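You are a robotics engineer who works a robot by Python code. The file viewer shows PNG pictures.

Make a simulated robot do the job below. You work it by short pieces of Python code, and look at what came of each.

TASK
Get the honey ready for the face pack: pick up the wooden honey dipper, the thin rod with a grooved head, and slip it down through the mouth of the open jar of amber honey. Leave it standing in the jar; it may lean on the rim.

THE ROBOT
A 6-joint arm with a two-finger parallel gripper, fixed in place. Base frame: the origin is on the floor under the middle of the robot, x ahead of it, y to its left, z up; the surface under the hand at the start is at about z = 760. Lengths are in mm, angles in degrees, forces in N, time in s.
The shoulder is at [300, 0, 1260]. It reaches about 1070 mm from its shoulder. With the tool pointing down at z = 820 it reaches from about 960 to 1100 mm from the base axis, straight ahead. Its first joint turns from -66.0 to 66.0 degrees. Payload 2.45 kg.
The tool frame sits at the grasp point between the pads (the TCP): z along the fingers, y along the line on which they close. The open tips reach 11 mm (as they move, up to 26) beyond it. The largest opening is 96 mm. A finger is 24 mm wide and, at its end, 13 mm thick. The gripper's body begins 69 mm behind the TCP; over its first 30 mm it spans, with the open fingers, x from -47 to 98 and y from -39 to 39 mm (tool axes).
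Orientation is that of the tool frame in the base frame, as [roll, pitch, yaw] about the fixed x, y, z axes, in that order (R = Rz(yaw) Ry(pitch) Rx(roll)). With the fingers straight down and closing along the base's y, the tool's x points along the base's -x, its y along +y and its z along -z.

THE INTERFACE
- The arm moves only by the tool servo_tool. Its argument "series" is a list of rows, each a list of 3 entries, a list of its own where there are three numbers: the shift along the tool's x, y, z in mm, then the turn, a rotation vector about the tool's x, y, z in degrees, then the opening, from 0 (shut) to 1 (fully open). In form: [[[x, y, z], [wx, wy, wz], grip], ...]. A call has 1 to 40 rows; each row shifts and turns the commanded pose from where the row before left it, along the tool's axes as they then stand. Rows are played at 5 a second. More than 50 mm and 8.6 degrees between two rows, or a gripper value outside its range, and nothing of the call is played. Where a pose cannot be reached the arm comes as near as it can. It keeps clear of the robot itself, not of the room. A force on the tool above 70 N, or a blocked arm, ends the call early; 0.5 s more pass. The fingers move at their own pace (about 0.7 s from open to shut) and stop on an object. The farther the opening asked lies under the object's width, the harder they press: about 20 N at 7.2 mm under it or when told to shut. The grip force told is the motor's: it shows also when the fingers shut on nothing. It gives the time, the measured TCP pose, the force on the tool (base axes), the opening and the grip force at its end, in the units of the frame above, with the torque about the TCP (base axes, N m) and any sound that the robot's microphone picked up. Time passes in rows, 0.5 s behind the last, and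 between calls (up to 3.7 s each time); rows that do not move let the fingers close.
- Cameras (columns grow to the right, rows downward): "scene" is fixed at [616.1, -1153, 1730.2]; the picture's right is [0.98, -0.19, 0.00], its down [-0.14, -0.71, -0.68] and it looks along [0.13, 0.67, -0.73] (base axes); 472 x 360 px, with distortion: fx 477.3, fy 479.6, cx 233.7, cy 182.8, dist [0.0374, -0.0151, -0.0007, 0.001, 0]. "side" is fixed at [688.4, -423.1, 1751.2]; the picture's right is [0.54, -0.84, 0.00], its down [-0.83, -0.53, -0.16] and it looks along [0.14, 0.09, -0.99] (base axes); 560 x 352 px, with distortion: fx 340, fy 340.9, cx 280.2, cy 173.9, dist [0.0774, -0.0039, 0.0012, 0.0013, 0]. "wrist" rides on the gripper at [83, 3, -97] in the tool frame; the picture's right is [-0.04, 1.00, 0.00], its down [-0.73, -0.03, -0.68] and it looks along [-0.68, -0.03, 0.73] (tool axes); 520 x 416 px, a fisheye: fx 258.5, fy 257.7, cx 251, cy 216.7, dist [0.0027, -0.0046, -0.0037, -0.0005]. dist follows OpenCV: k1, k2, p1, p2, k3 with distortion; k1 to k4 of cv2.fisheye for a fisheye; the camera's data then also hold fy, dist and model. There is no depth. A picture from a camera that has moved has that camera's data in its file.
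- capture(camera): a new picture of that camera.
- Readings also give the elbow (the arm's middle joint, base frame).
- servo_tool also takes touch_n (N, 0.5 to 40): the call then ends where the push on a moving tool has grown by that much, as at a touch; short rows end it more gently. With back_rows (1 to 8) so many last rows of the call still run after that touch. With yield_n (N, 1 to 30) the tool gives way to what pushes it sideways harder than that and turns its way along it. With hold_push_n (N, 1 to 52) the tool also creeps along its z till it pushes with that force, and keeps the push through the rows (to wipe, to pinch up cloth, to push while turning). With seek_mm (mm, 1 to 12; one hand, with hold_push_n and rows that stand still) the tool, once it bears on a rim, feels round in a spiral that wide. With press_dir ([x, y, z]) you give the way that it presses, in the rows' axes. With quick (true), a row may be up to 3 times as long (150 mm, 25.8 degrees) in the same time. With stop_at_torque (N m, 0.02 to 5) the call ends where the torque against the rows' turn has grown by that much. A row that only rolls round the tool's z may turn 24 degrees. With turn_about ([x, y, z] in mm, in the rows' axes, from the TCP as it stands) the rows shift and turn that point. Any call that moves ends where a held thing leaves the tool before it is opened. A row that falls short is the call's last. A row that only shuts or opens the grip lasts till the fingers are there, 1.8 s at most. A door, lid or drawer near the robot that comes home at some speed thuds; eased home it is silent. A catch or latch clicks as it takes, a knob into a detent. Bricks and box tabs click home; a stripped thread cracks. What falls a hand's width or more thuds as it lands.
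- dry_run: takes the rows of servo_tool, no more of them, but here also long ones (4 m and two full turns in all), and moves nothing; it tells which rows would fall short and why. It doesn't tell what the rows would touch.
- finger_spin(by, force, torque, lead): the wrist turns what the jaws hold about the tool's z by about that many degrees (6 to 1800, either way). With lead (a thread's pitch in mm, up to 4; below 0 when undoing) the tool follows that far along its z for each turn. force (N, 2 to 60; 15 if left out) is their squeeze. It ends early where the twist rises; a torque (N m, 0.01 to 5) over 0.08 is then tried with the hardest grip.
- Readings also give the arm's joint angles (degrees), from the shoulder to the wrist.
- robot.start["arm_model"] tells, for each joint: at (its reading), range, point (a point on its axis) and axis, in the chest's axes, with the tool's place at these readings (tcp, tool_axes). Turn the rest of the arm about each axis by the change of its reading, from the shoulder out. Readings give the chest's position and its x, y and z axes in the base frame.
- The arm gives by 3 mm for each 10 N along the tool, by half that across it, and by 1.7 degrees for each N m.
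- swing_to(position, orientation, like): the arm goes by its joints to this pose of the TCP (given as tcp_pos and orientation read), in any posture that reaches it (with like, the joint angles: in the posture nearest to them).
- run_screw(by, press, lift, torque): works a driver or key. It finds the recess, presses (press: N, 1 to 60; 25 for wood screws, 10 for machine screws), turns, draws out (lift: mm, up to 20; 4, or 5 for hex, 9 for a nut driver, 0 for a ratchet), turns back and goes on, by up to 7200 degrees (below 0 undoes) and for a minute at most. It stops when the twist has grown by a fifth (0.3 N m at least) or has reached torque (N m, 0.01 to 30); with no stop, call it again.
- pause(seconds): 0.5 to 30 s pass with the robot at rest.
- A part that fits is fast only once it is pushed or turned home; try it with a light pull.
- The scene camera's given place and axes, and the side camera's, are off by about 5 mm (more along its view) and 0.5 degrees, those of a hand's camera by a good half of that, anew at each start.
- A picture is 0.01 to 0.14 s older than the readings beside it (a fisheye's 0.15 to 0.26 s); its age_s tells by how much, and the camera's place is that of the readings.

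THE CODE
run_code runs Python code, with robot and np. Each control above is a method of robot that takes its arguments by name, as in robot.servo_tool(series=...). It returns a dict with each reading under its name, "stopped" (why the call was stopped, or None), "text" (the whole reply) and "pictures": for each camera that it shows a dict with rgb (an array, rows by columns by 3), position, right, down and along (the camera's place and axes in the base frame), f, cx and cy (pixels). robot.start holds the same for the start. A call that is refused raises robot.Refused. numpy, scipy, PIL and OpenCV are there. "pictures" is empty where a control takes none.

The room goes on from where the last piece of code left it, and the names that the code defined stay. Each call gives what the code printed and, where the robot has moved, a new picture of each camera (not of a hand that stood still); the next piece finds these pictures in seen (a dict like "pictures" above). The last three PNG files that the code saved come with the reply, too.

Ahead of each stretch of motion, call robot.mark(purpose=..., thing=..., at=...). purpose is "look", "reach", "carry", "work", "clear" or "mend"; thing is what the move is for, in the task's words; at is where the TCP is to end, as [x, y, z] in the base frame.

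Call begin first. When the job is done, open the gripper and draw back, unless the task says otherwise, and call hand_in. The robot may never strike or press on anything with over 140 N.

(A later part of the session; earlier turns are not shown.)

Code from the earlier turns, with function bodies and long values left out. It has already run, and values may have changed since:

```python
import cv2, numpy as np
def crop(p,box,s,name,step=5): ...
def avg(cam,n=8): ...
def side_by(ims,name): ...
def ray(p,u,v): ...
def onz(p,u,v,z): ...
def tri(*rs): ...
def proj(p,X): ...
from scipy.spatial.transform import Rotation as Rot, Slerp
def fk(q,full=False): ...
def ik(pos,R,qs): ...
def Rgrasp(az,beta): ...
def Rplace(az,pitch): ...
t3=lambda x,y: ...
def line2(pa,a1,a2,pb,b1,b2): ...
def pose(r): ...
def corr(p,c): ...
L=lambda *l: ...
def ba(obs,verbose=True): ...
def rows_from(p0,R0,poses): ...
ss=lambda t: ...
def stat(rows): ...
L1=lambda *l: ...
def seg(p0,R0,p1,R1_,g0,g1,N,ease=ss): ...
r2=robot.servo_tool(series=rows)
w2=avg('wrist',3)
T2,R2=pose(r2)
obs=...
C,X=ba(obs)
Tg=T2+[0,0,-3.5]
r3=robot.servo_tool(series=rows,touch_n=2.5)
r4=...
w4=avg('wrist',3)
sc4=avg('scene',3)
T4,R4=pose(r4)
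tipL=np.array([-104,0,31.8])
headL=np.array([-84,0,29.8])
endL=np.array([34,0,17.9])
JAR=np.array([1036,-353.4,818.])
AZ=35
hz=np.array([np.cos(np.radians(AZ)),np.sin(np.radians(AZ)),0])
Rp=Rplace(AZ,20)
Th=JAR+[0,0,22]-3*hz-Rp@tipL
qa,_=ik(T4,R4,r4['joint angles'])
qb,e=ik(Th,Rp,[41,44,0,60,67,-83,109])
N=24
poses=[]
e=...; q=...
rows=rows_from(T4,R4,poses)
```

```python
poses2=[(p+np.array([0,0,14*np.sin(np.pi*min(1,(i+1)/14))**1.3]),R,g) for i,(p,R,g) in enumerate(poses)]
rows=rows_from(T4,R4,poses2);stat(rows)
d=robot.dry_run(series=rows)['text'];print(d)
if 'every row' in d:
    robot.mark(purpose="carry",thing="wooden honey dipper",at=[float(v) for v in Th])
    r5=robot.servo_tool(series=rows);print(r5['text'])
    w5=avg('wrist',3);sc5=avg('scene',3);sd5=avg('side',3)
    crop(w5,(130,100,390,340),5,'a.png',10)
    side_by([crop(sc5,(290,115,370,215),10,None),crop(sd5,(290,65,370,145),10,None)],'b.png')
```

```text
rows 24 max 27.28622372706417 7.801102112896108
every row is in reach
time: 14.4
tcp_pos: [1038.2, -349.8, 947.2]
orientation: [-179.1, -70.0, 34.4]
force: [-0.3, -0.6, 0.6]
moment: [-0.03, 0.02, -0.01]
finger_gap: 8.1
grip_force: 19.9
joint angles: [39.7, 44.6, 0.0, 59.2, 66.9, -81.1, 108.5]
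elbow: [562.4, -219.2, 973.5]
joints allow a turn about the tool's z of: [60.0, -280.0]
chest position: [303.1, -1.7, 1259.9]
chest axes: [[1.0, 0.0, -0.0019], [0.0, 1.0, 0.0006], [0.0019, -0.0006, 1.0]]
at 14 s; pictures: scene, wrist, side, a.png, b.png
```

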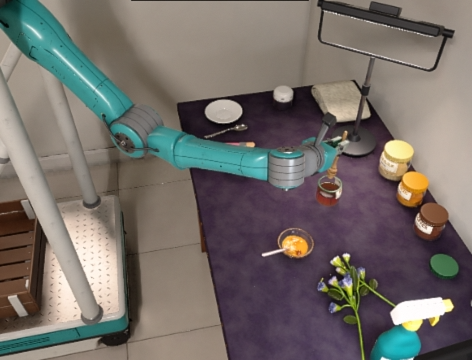

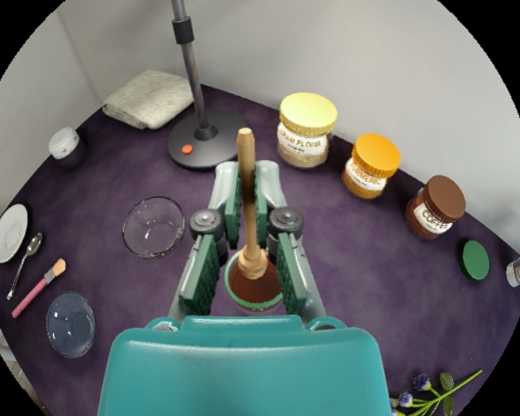

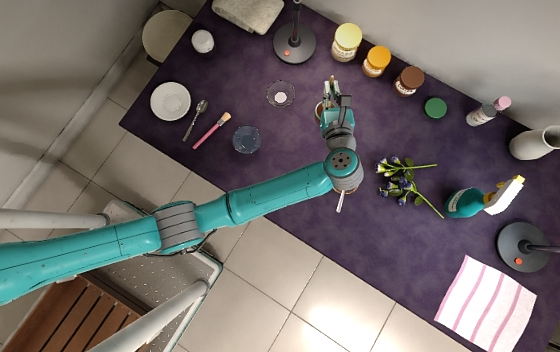

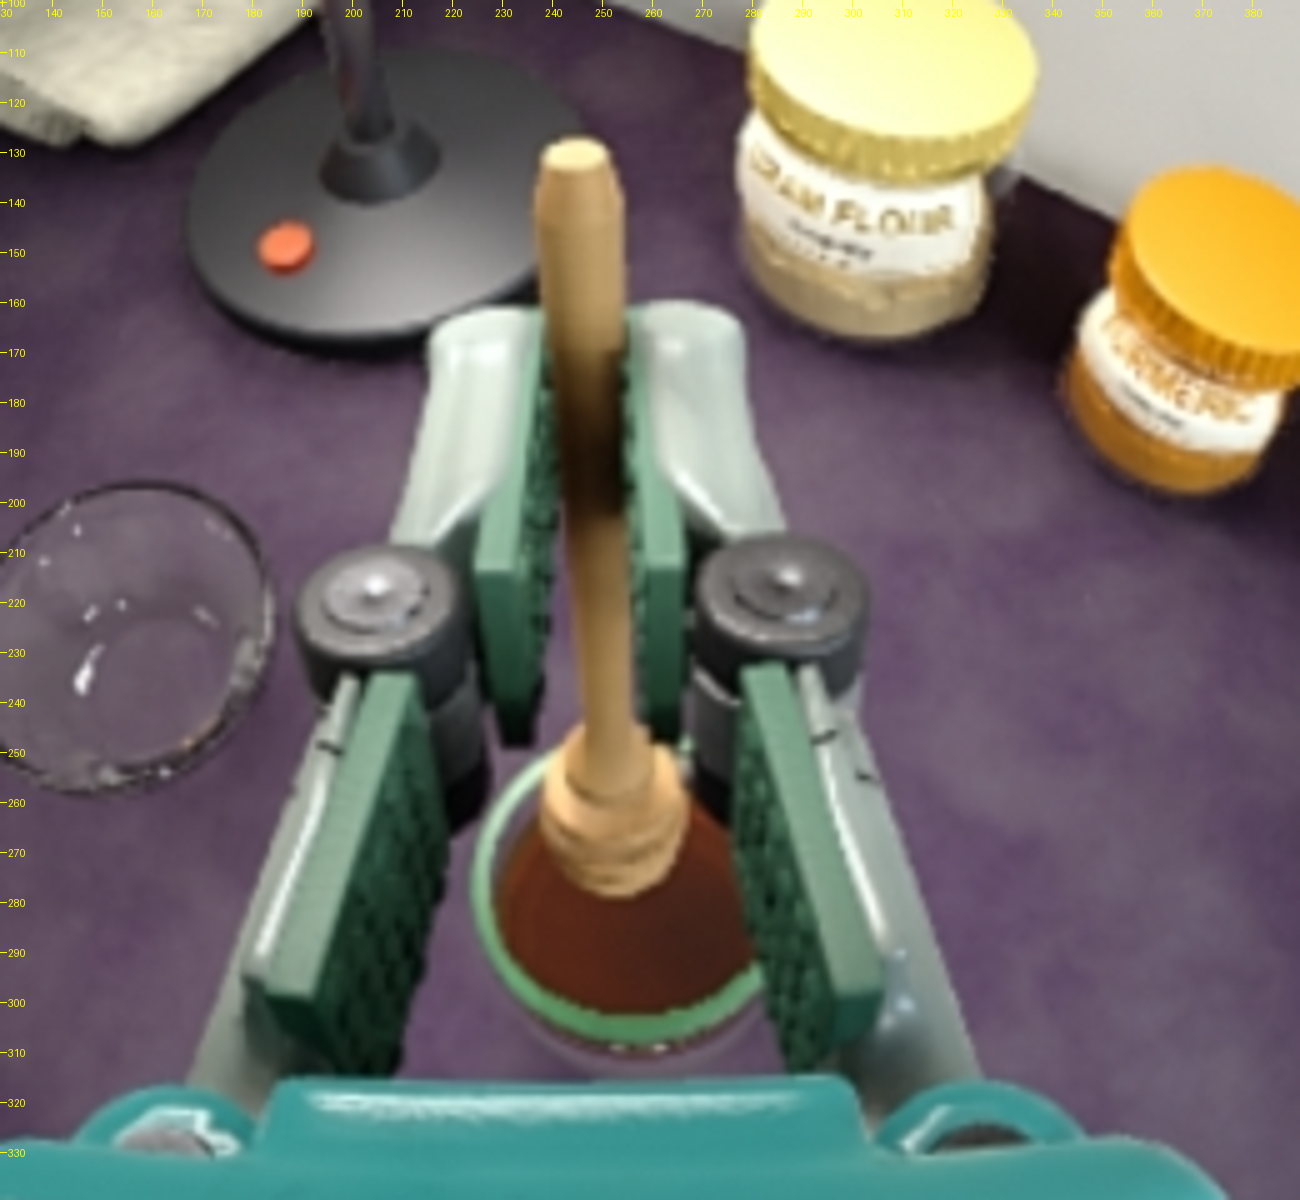

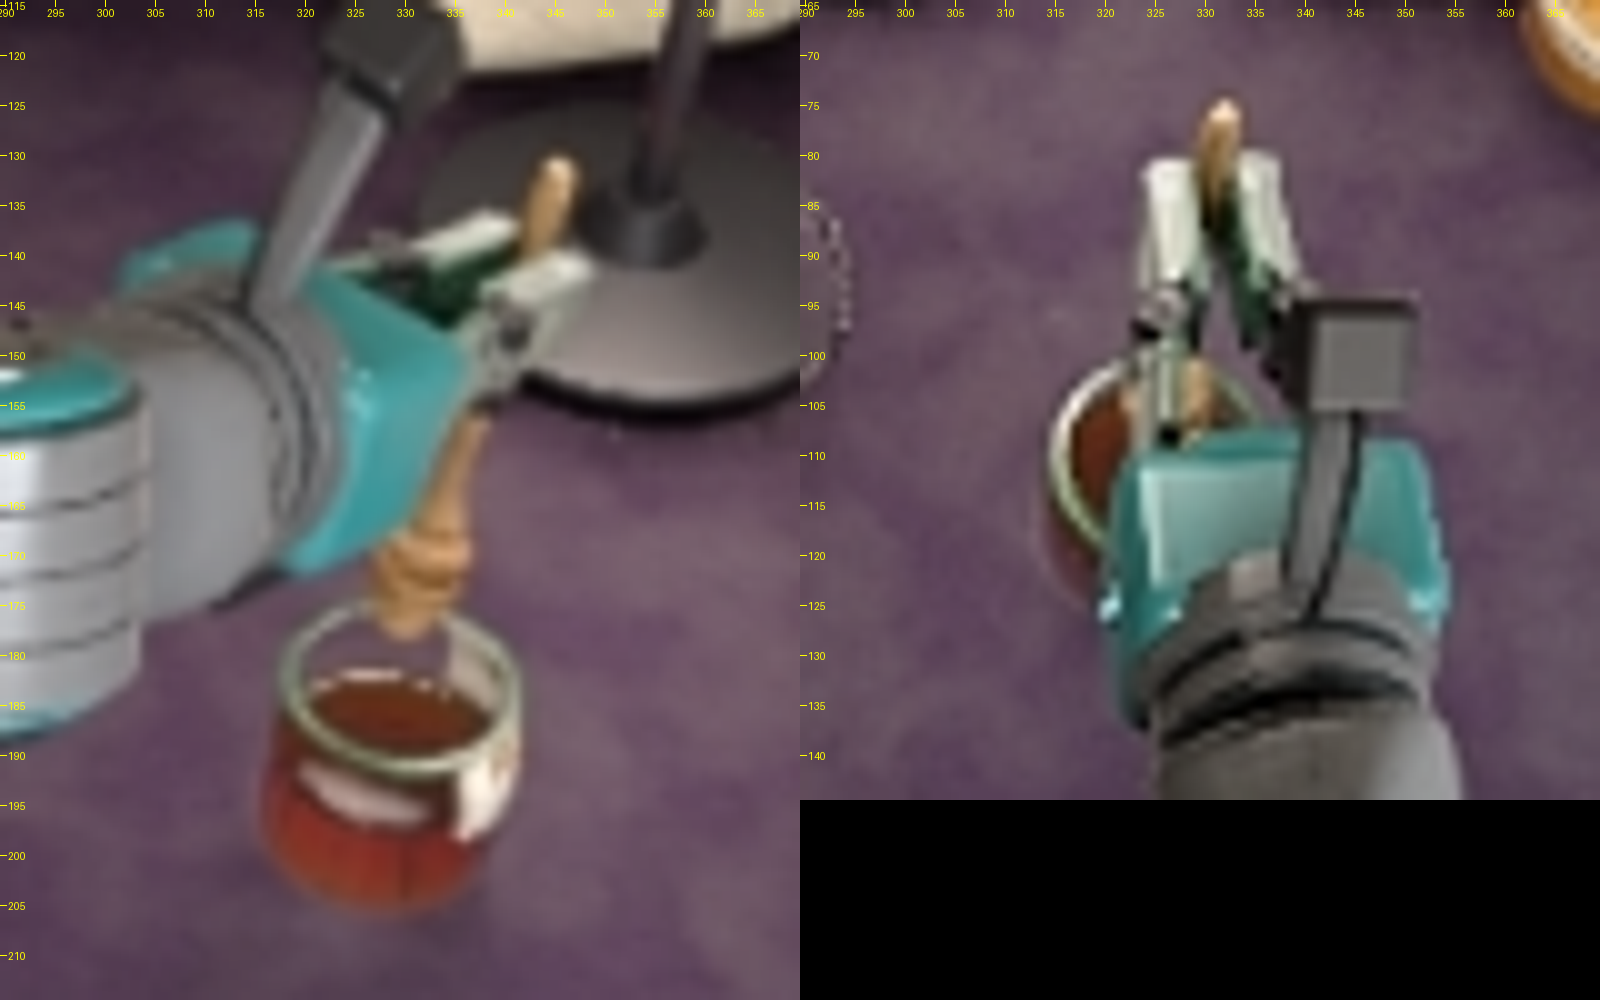

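```python
T5,R5=pose(r5)
t5=lambda x,y:(130+x/5-.5,100+y/5-.5)
outer=[t5(*q) for q in [(550,750),(500,793),(473,850),(471,890),(484,945),(520,997),(570,1030),(630,1042),(690,1034),(745,1003)]]
inner=[t5(*q) for q in [(540,782),(505,825),(493,875),(503,930),(540,985),(585,1008),(630,1016),(685,1006),(735,977)]]
def circ(p,pp,z):
    Q=np.array([onz(p,*q,z)[:2] for q in pp]);s=np.linalg.lstsq(np.c_[2*Q,np.ones(len(Q))],(Q**2).sum(1),rcond=None)[0]
    return s[:2],np.sqrt(s[2]+s[0]**2+s[1]**2)
wc=corr(w5,C['wrist']);c,rr=circ(wc,outer,818);ru=proj(wc,[*c,818])[0]
o5=[('wrist',w5,'rim',tuple(ru),.8),('wrist',w5,'lampbtn',t5(286,245),.8),('wrist',w5,'orange lid',(376.5,151.5),1.5),('wrist',w5,'yellow lid',(308,110),1.5),
('wrist',w5,'E5',t5(576,155),.7),('scene',sc5,'E5',(345.4,131),.6),('side',sd5,'E5',(332,75.7),.6),
('wrist',w5,'H5',t5(615,812),1.2),('scene',sc5,'H5',(331.7,171.2),.7),('side',sd5,'H5',(326,104.5),1.2)]
C,X=ba(obs+o5,False);print(C)
for k in('rim','E5','H5','handle end','head mid'):print(k,X[k])
print('model end',T5+R5@endL,'head',T5+R5@headL,'tip',T5+R5@tipL, proj(corr(sc5,C['scene']),T5+R5@tipL))
wc=corr(w5,C['wrist']);print(circ(wc,outer,X['rim'][2]),circ(wc,inner,X['rim'][2]))
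```

```text
{'scene': array([-0.18, -0.55, -0.04,  0.37,  0.21,  0.34]), 'side': array([-1.19, -0.67, -2.84, -0.23, -0.1 ,  0.27]), 'wrist': array([ 1.7 , -1.35, -1.85,  0.03,  0.31, -0.25])}
rim [1038.31 -352.27  815.57]
E5 [1060.88 -333.19  974.86]
H5 [1037.81 -349.27  857.41]
handle end [ 697.47 -473.82  761.17]
head mid [ 752.05 -580.66  770.81]
model end [1061.51 -333.5   973.03] head [1037.33 -349.83  858.07] tip [1033.22 -352.6   838.6 ] [[329.33 177.55]]
(array([1038.73, -352.22]), np.float64(32.41479365361288)) (array([1038.7 , -351.76]), np.float64(27.613652376099157))
at 14 s; pictures: none, as the robot has not moved
```

```python
JC=np.array([1038.3,-352.2,0]);d=(R5@(endL-tipL));hl=np.array([d[0],d[1],0]);hl/=np.linalg.norm(hl)
Rf=R5@Rot.from_rotvec([0,np.radians(-4.0),0]).as_matrix()
df=Rf@(endL-tipL);print('lean',np.degrees(np.arccos(df[2]/np.linalg.norm(df))),hl)
tip0=T5+R5@tipL;xy=JC+2.5*hl
zs=list(tip0[2]-np.cumsum([2,4]+[4.9]*10+[4.5,3.8,3,2.2,1.7]+[1.3]*7))
poses=[]
for z in zs:
    s=ss((tip0[2]-z)/(tip0[2]-775))
    R=R5@Rot.from_rotvec([0,np.radians(-4.0*s),0]).as_matrix()
    tp=tip0+(xy-tip0)*s;tp[2]=z;poses.append((tp-R@tipL,R,0.))
print(np.round(zs,1),poses[-1][0])
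rows=rows_from(T5,R5,poses);stat(rows)
dd=robot.dry_run(series=rows)['text'];print(dd)
if 'every row' in dd and df[2]<d[2]:
    robot.mark(purpose="carry",thing="wooden honey dipper into the open jar of amber honey",at=[float(v) for v in poses[-5][0]])
    r6=robot.servo_tool(series=rows,touch_n=2.0);print(r6['text'])
    T6,R6=pose(r6);print('tip',T6+R6@tipL)
    w6=avg('wrist',3);sc6=avg('scene',3);sd6=avg('side',3)
    crop(w6,(130,100,390,340),5,'a.png',10)
    side_by([crop(sc6,(290,125,370,225),10,None),crop(sd6,(290,65,370,145),10,None)],'b.png')
```

```text
lean 18.24853821215377 [0.83 0.56 0.  ]
[836.6 832.6 827.7 822.8 817.9 813.  808.1 803.2 798.3 793.4 788.5 783.6
 779.1 775.3 772.3 770.1 768.4 767.1 765.8 764.5 763.2 761.9 760.6 759.3] [1051.52 -343.63  867.24]
rows 24 max 5.25730066115018 0.46076452331084566
every row is in reach
time: 19.1
tcp_pos: [1049.9, -345.3, 874.7]
orientation: [-179.1, -66.0, 34.2]
force: [-1.5, 0.1, 0.1]
moment: [0.0, 0.01, -0.01]
finger_gap: 8.1
grip_force: 19.9
joint angles: [38.4, 45.6, 0.0, 48.9, 64.2, -77.0, 101.3]
elbow: [571.3, -213.6, 976.7]
joints allow a turn about the tool's z of: [70.0, -270.0]
chest position: [303.1, -1.7, 1259.9]
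chest axes: [[1.0, 0.0, -0.0019], [0.0, 1.0, 0.0006], [0.0019, -0.0006, 1.0]]
stopped in row 20: the force on the tool changed by as much as was asked; the commanded pose now lies on the row's line, as far along as the tool got
tip [1038.66 -352.34  766.76]
at 19 s; pictures: scene, wrist, side, a.png, b.png
```

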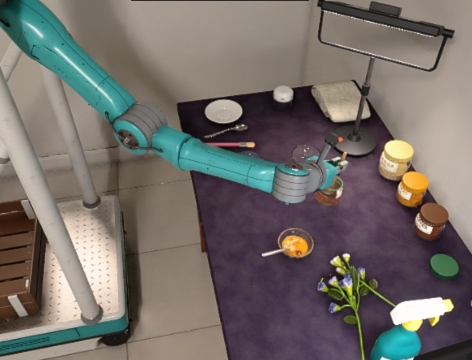

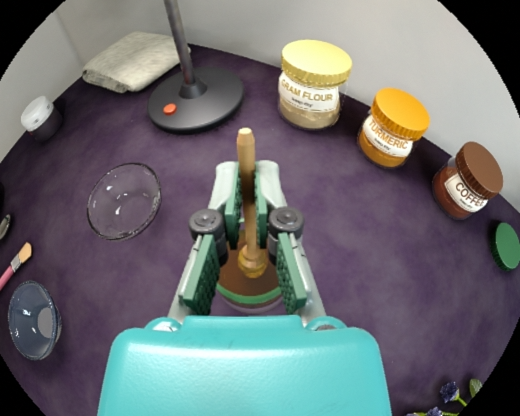

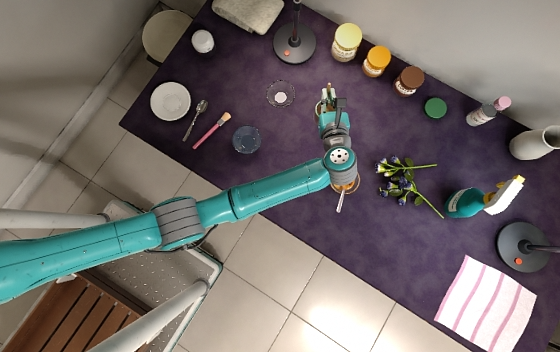

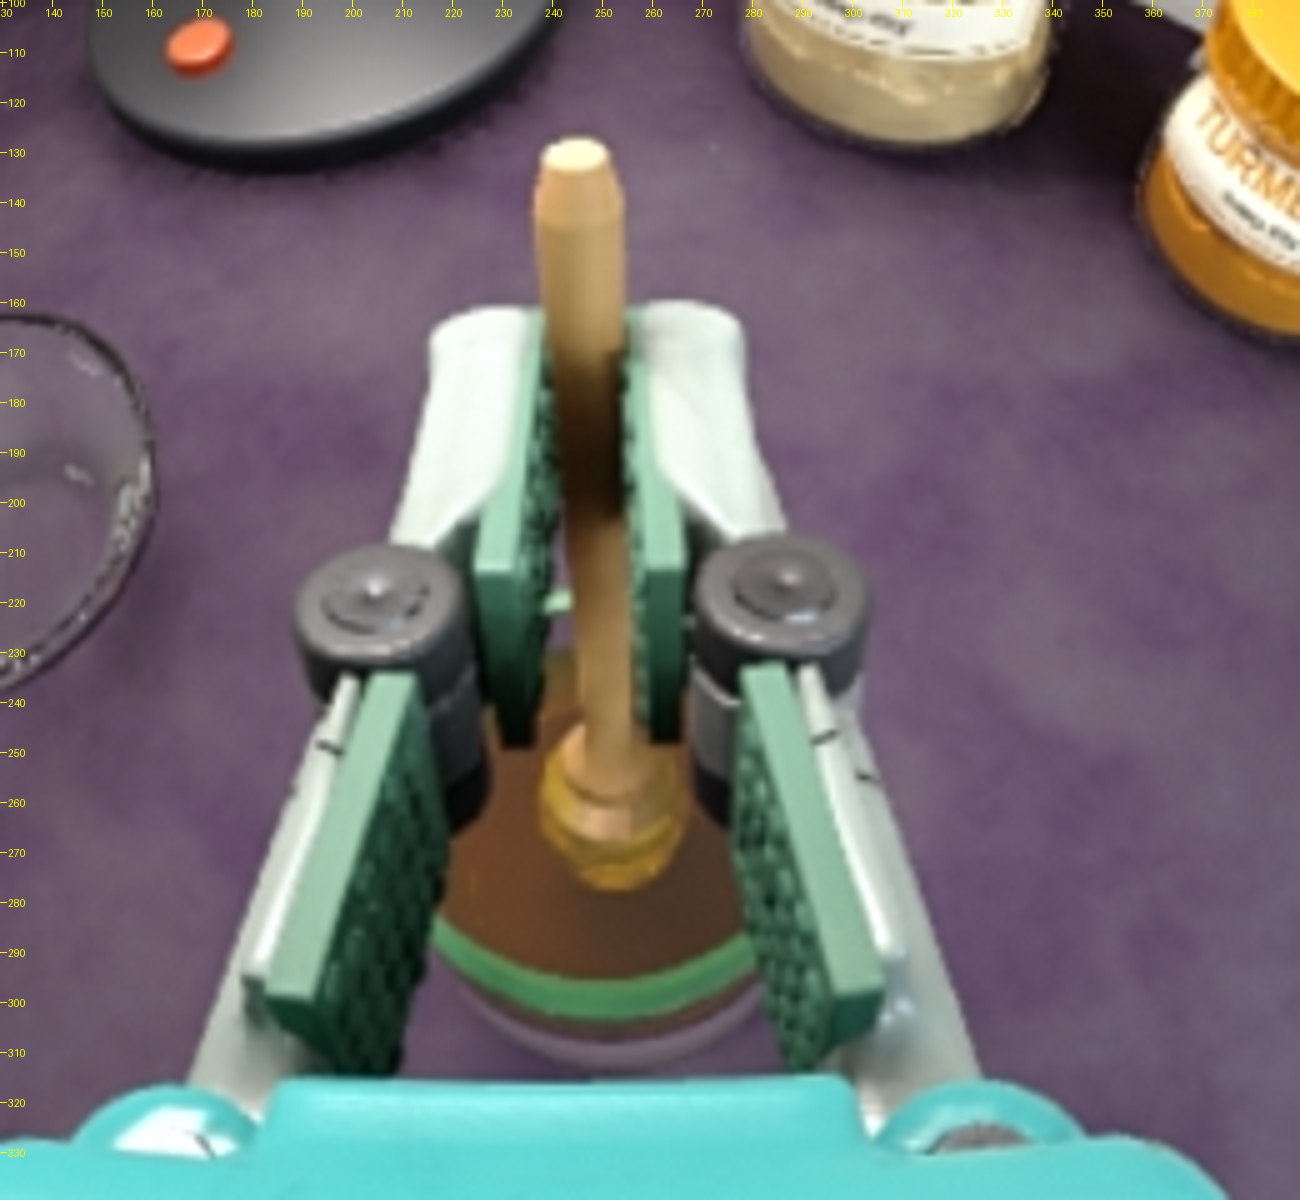

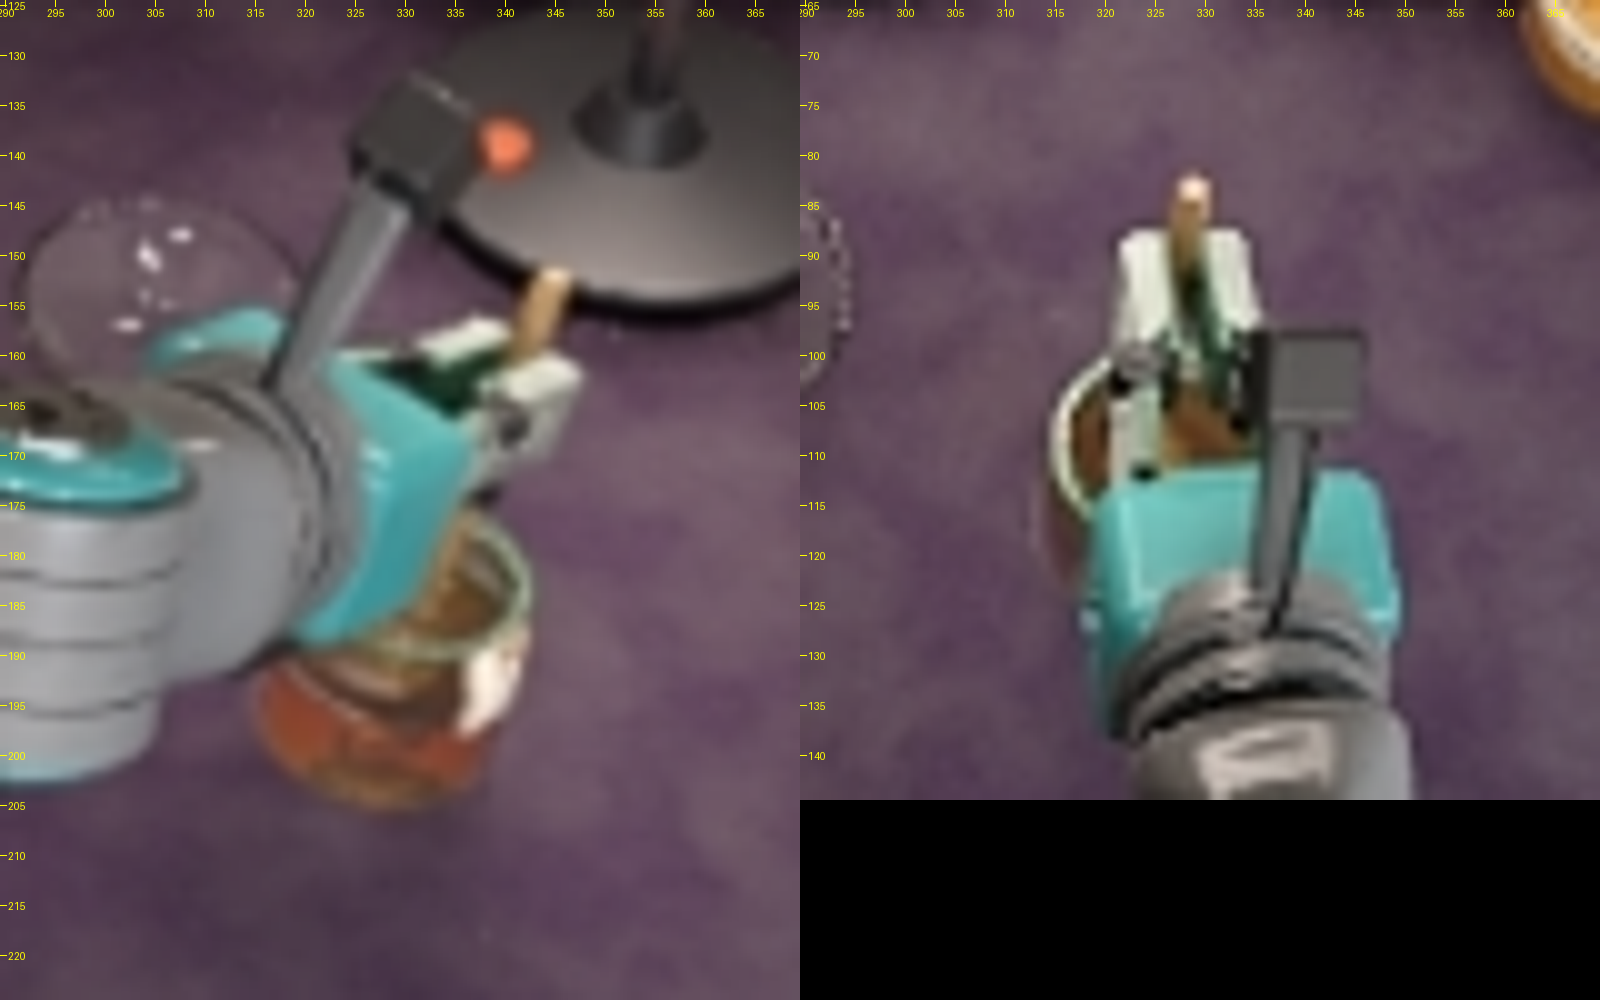

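```python
Te=T6-105*R6[:,2]+[0,0,25]
poses=[(T6,R6,.15),(T6,R6,.36)]+seg(T6,R6,Te,R6,.42,1.,9)
rows=rows_from(T6,R6,poses);stat(rows)
dd=robot.dry_run(series=rows)['text'];print(dd,fk(ik(Te,R6,r6['joint angles'])[0],True)[2][3])
if 'every row' in dd:
    robot.mark(purpose="clear",thing="wooden honey dipper",at=[float(v) for v in Te])
    r7=robot.servo_tool(series=rows);print(r7['text'])
    w7=avg('wrist',3);sc7=avg('scene',3);sd7=avg('side',3)
    crop(w7,(130,40,390,280),5,'a.png',10)
    side_by([crop(sc7,(290,125,370,225),10,None),crop(sd7,(290,65,370,145),10,None)],'b.png')
```

```text
rows 11 max 19.487802272984116 2.7115296273326094e-15
every row is in reach [ 532.63 -238.31  962.43]
time: 22.6
tcp_pos: [970.9, -400.3, 942.5]
orientation: [-179.6, -66.0, 34.5]
force: [-0.1, 0.3, 0.1]
moment: [0.0, 0.03, -0.02]
finger_gap: 94.5
grip_force: 0.1
joint angles: [45.7, 42.7, 0.0, 64.1, 64.5, -88.7, 109.1]
elbow: [530.8, -239.2, 959.7]
joints allow a turn about the tool's z of: [60.0, -280.0]
chest position: [303.0, -1.8, 1260.0]
chest axes: [[1.0, 0.0, -0.0019], [0.0, 1.0, 0.0007], [0.0019, -0.0007, 1.0]]
at 23 s; pictures: scene, wrist, side, a.png, b.png
```

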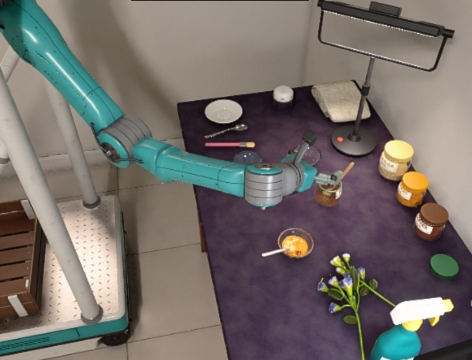

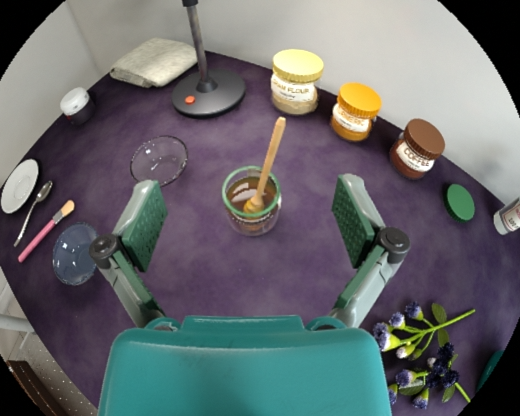

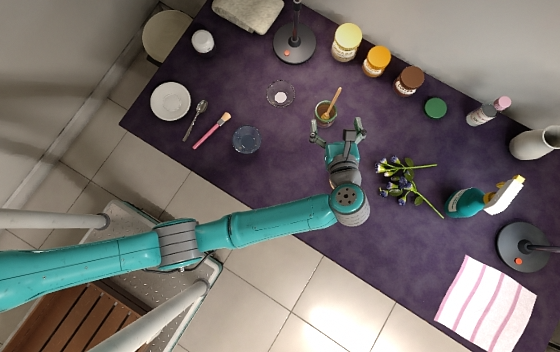

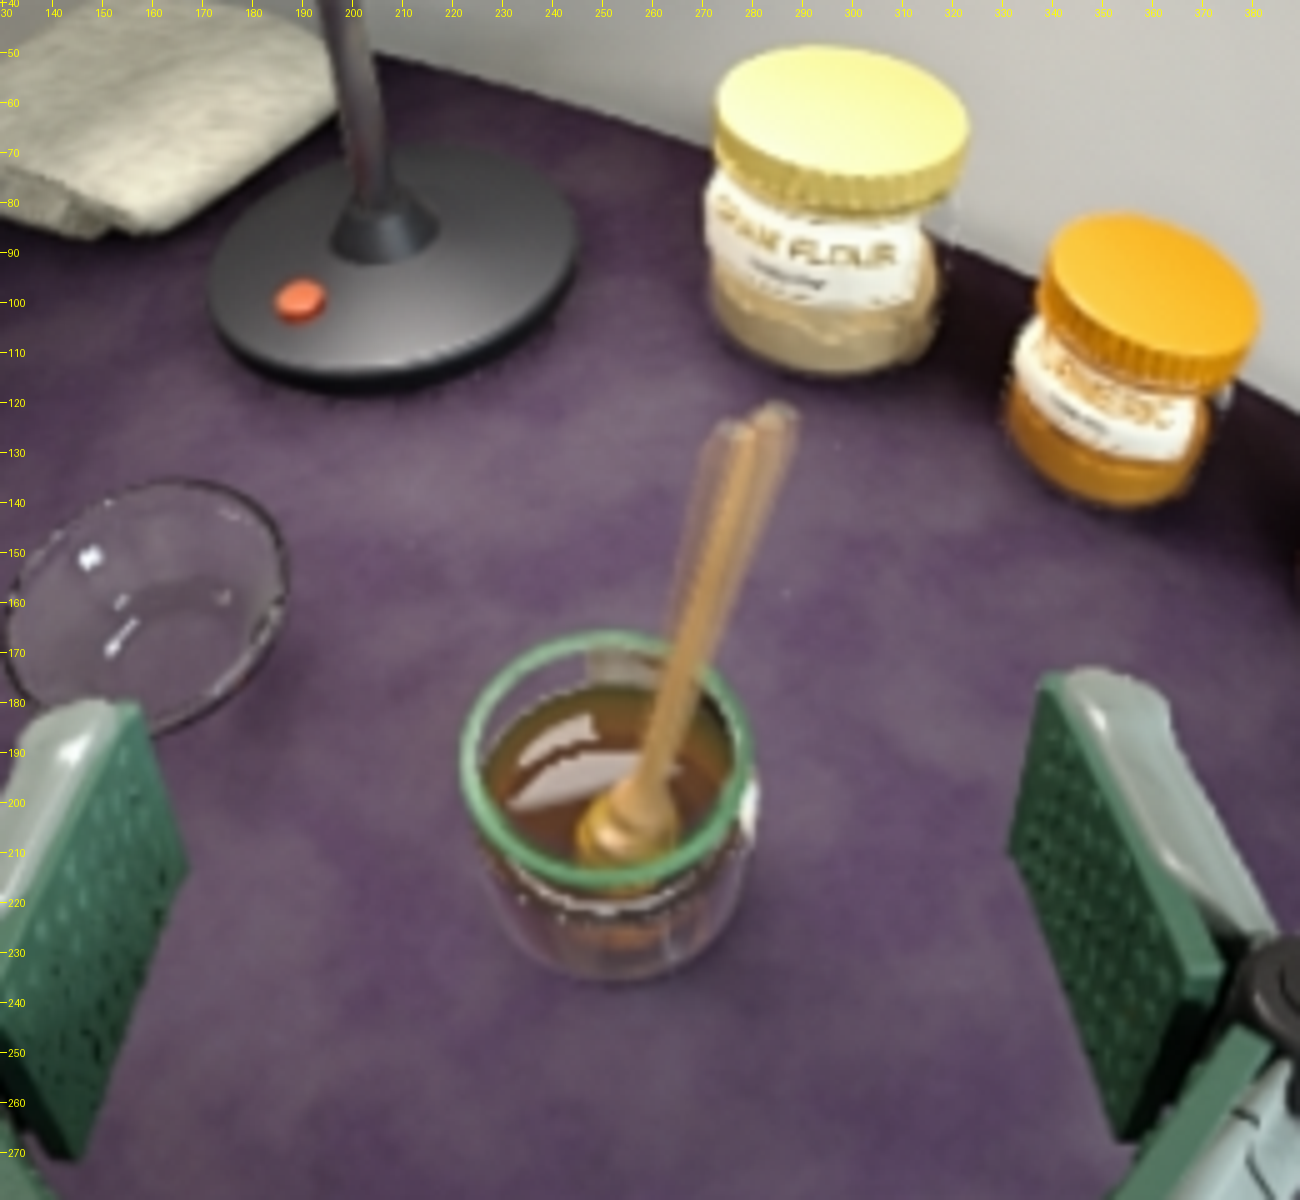

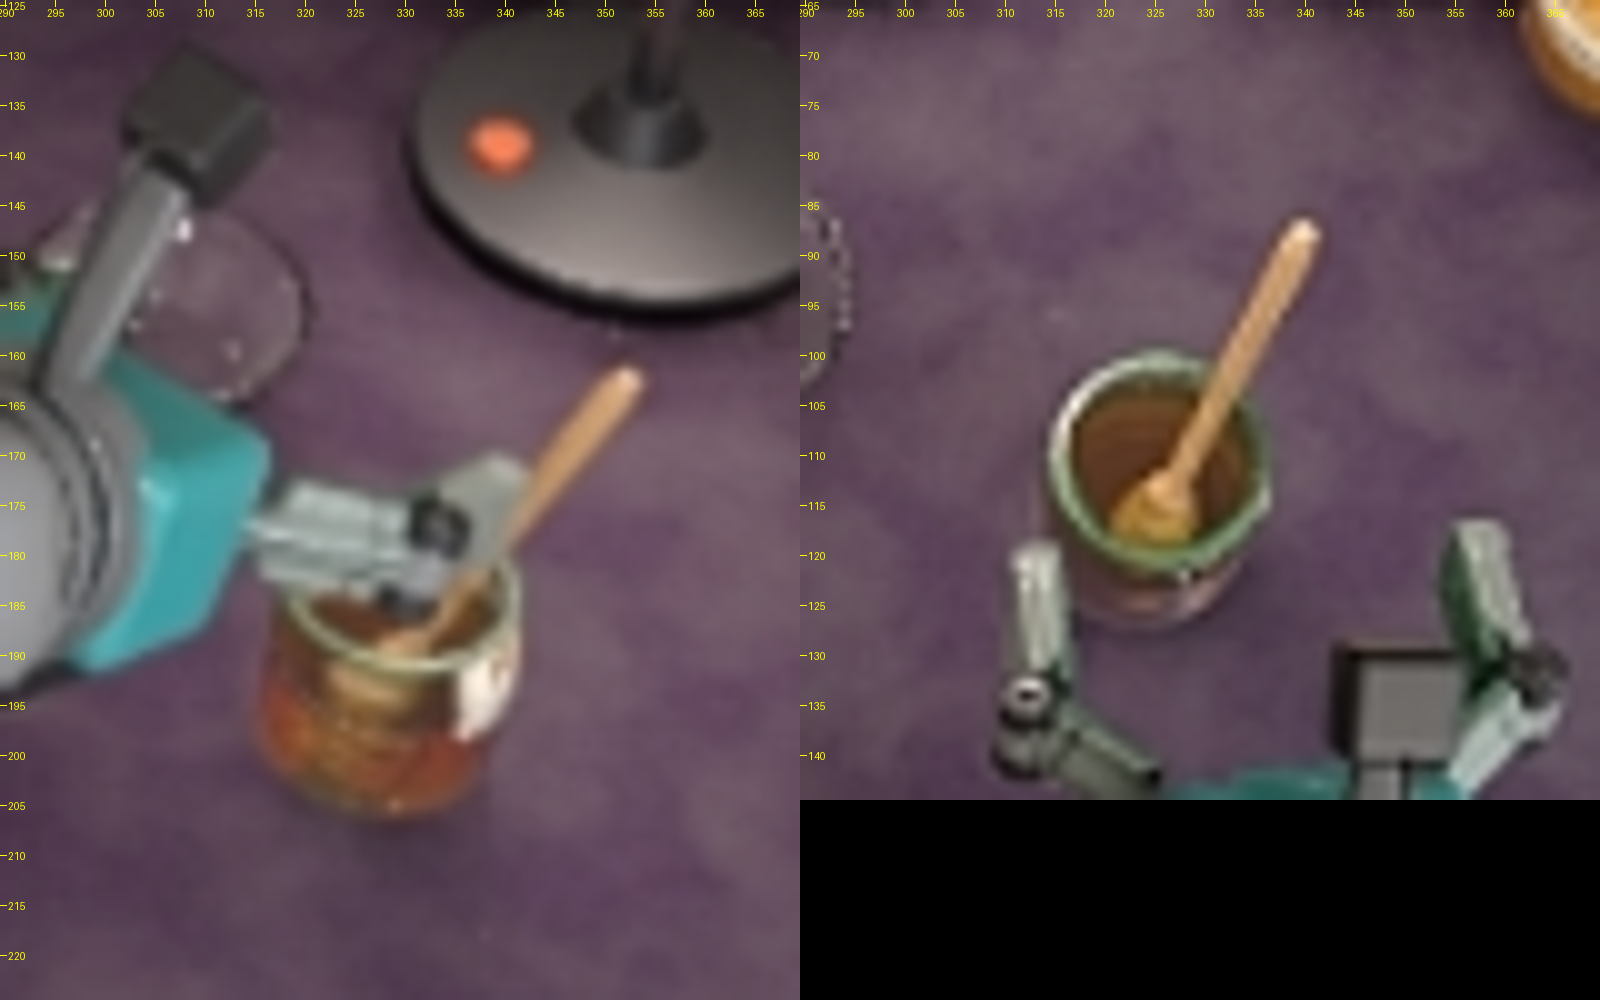

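```python
wa=avg('wrist',2)
print(robot.pause(seconds=1.5)['text'])
wb=avg('wrist',2);scb=avg('scene',2);sdb=avg('side',2)
side_by([crop(p,(200,100,320,250),4,None,20) for p in (seen['wrist'],wa,wb)],'a.png')
side_by([crop(scb,(290,125,370,225),10,None),crop(sdb,(290,65,370,145),10,None)],'b.png')
```

```text
time: 24.9
tcp_pos: [970.9, -400.3, 942.4]
orientation: [-179.5, -66.0, 34.5]
force: [0.6, -0.1, 0.6]
mean force: [0.18, -0.03, -0.01]
moment: [-0.01, 0.02, 0.0]
finger_gap: 94.5
grip_force: 0.1
joint angles: [45.7, 42.7, 0.0, 64.1, 64.5, -88.7, 109.1]
elbow: [530.8, -239.2, 959.7]
chest position: [303.0, -1.8, 1260.0]
chest axes: [[1.0, 0.0, -0.0019], [0.0, 1.0, 0.0007], [0.0019, -0.0007, 1.0]]
at 25 s; pictures: scene, wrist, side, a.png, b.png
```

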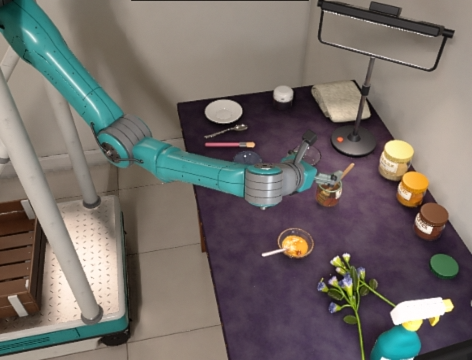

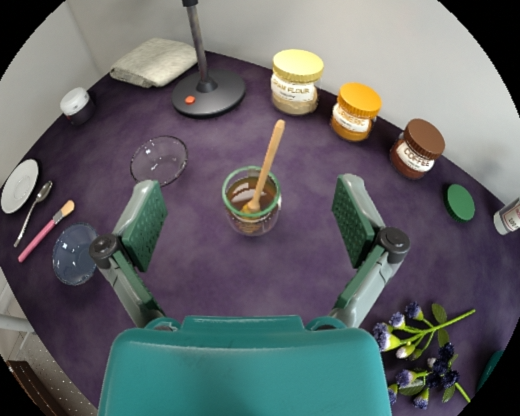

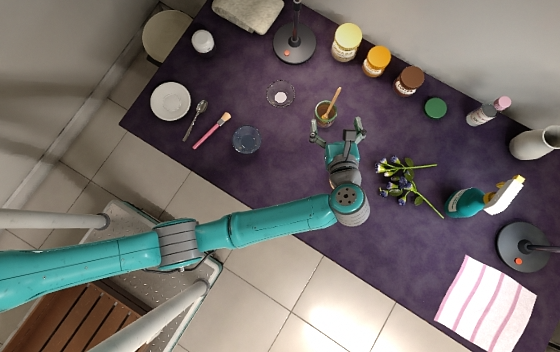

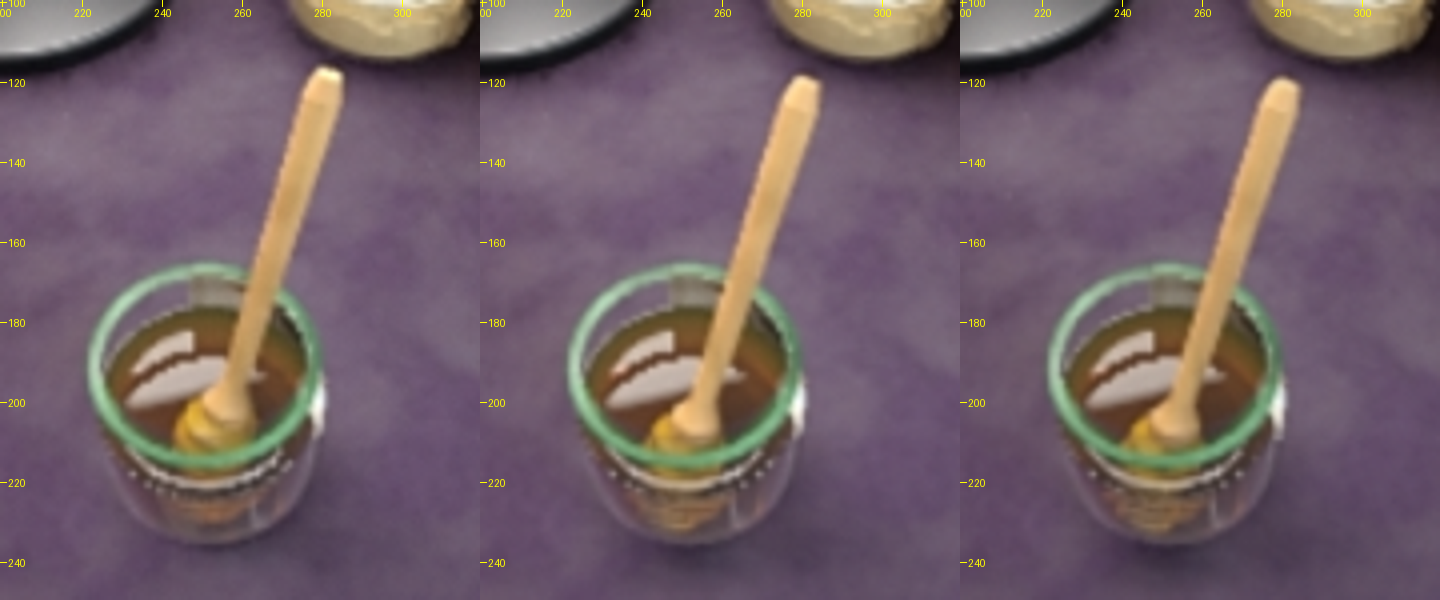

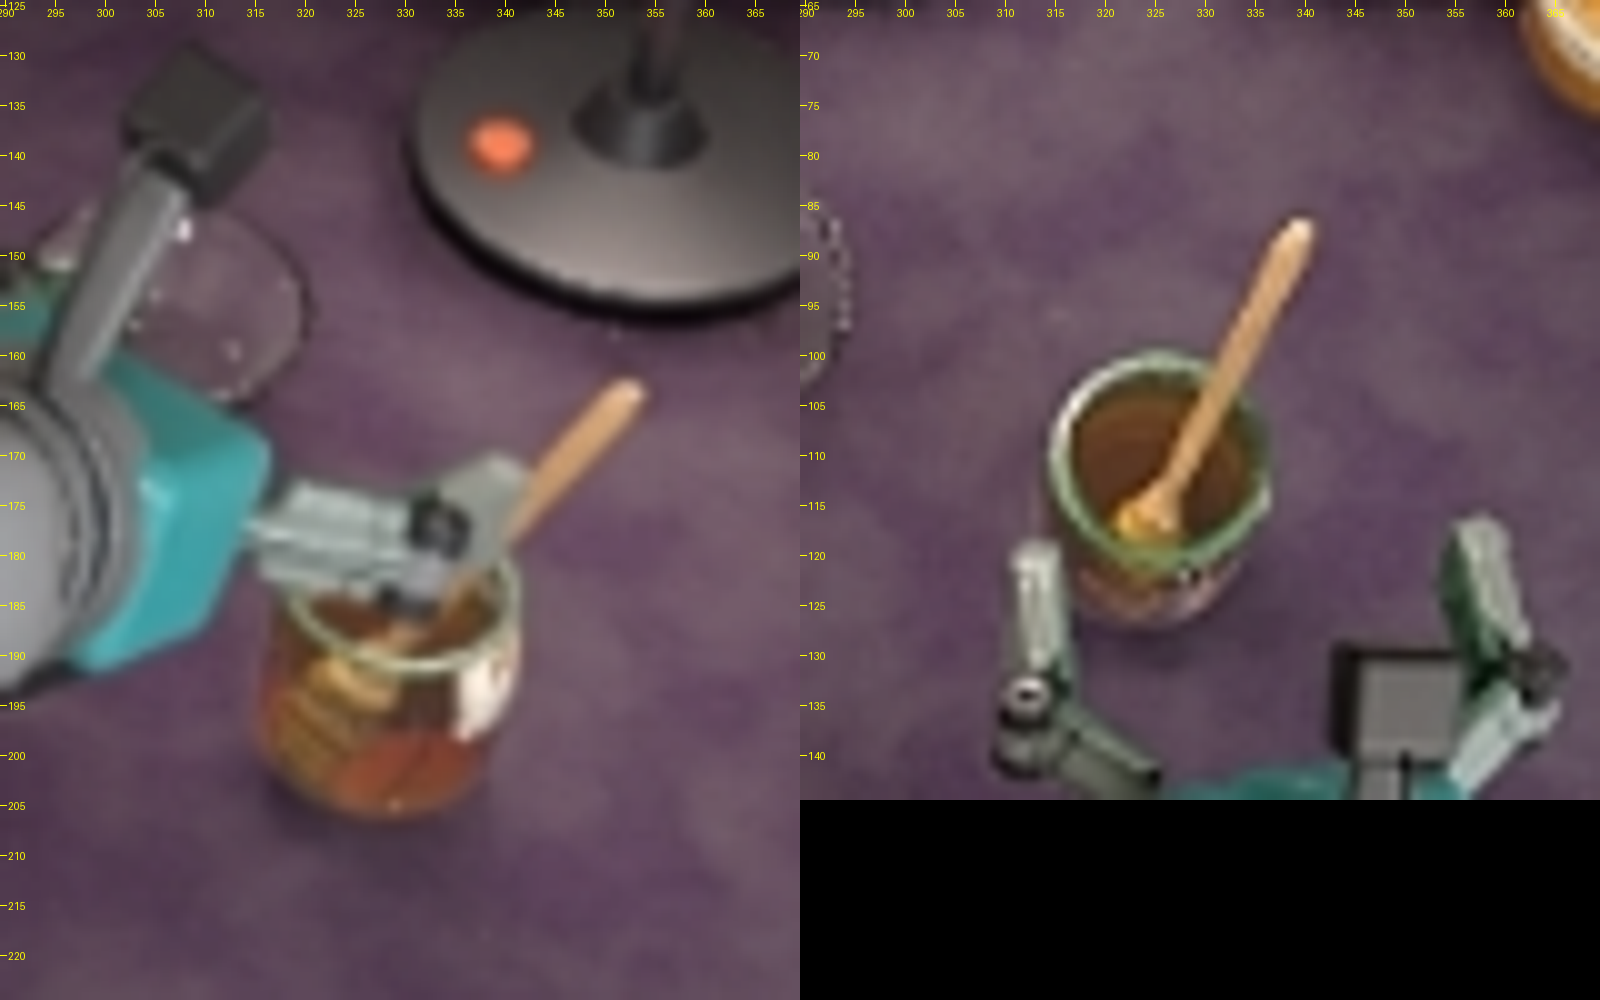

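```python
wc_=avg('wrist',2)
robot.pause(seconds=2)
wd=avg('wrist',2);scd=avg('scene',2);sdd=avg('side',2)
side_by([crop(p,(200,100,320,250),4,None,20) for p in (wb,wc_,wd)],'a.png')
side_by([crop(scd,(290,125,370,225),10,None),crop(sdd,(290,65,370,145),10,None)],'b.png')
for p in (wa,wb,wc_,wd):
    a=p['rgb'][115:160,255:300].astype(int);m=(a[...,0]-a[...,2])>45;v,u_=np.nonzero(m);print(m.sum(),u_.mean()+255,v.mean()+115,v.min()+115)
```

```text
391 274.8874680306905 139.11253196930946 119
378 274.72486772486775 139.4100529100529 120
383 274.6553524804178 139.50391644908615 120
380 274.6973684210526 139.4921052631579 120
at 27 s; pictures: scene, wrist, side, a.png, b.png
```

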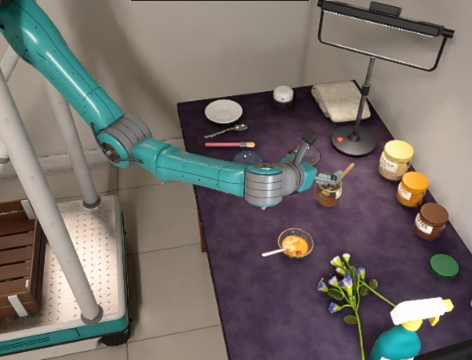

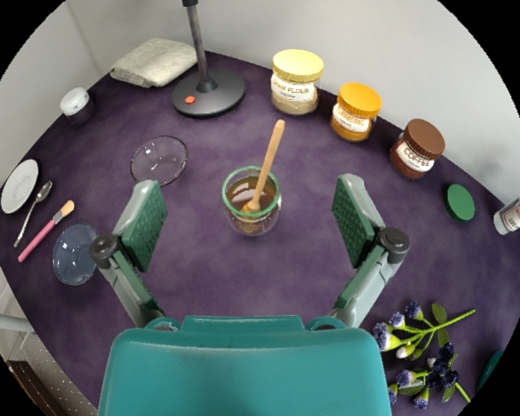

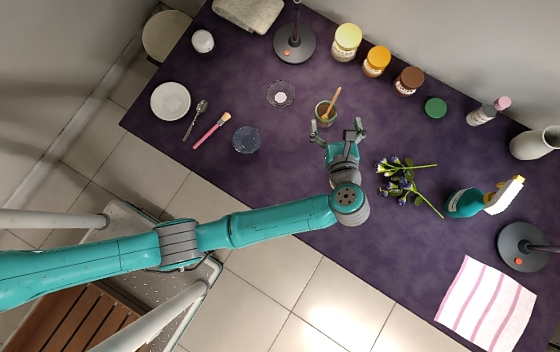

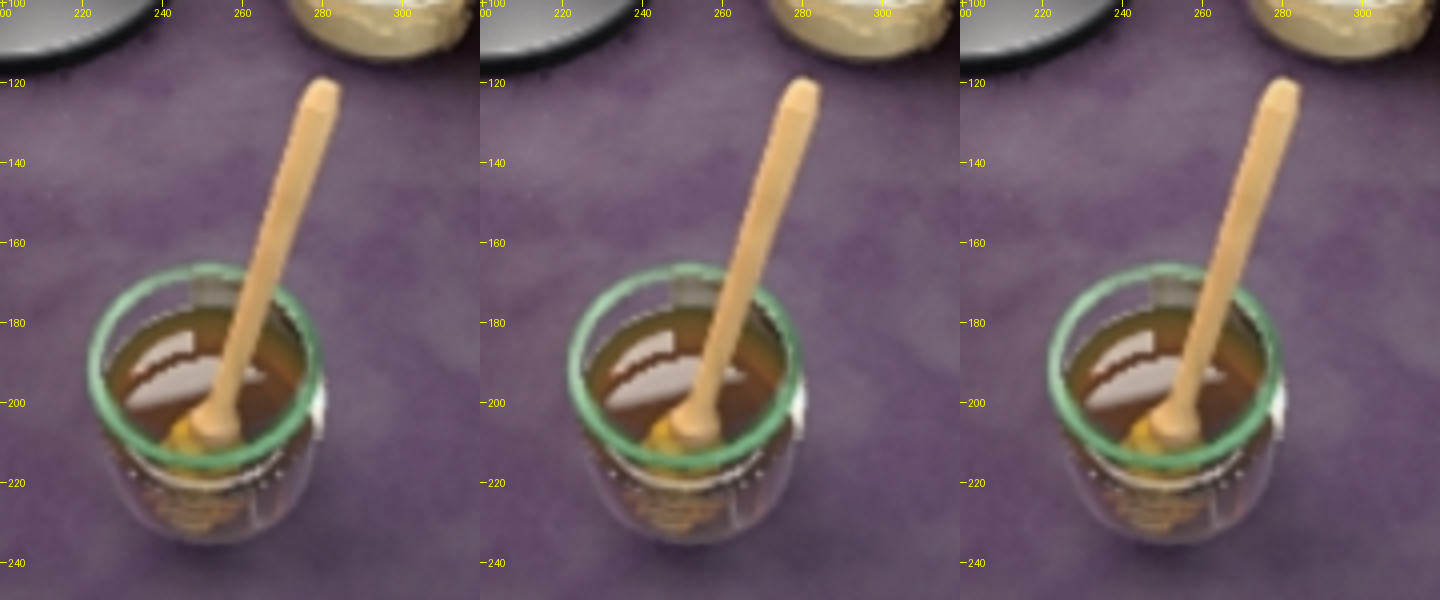

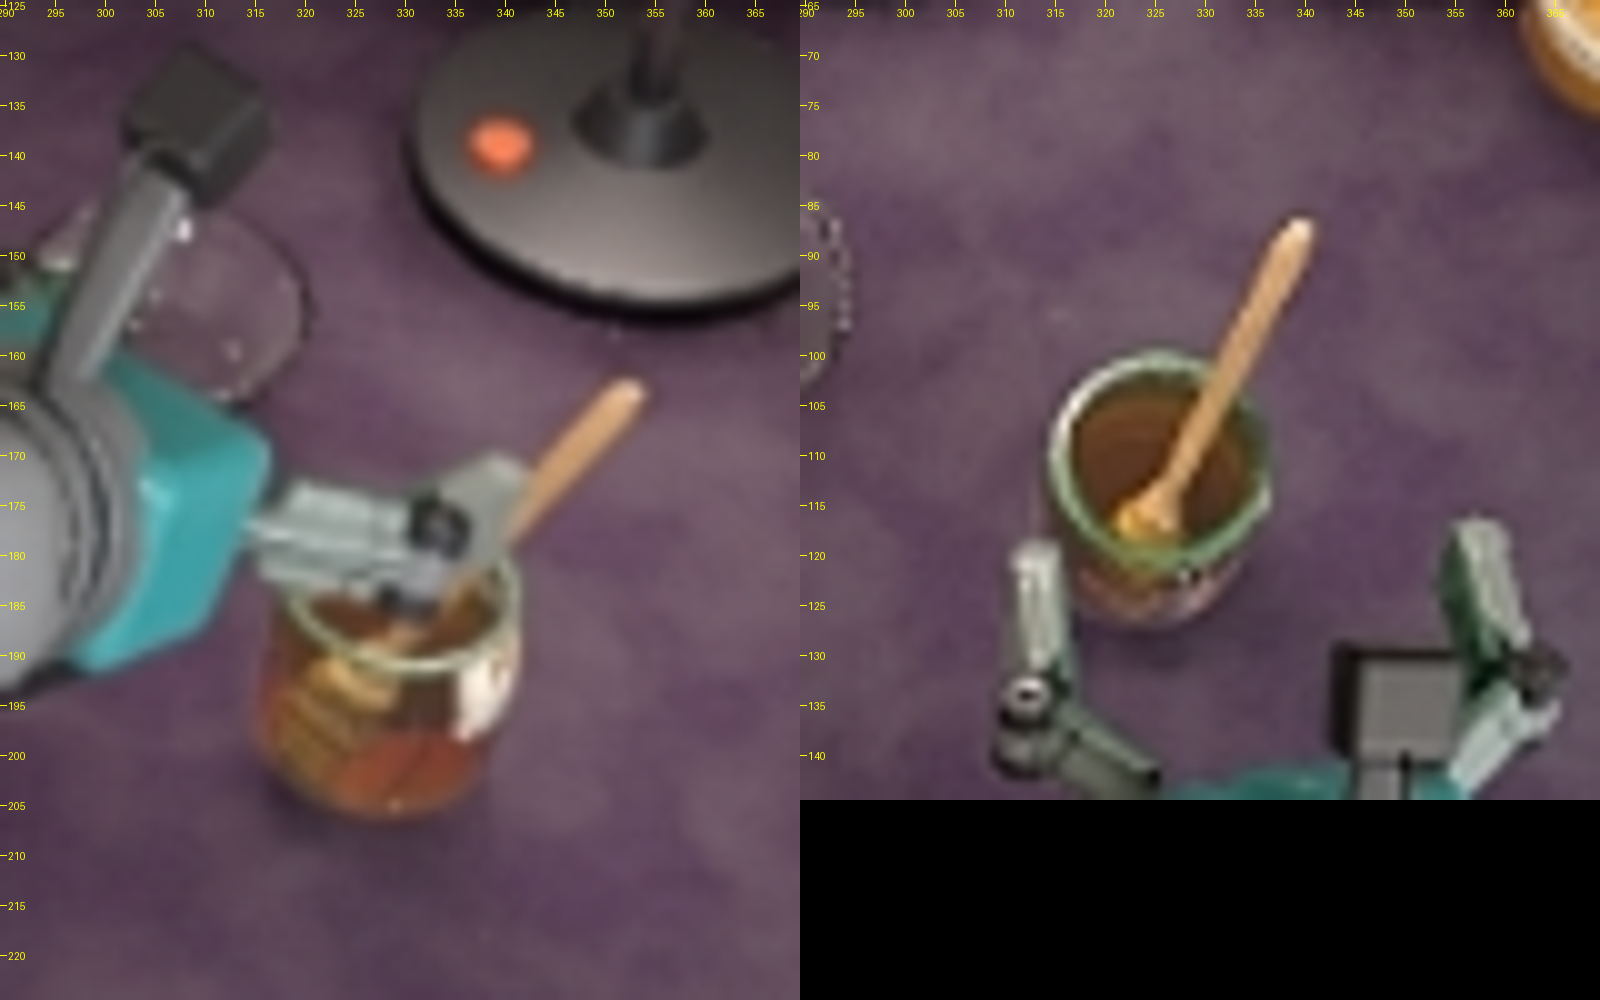

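Request:
hand_in()

```text
Handed in.
```

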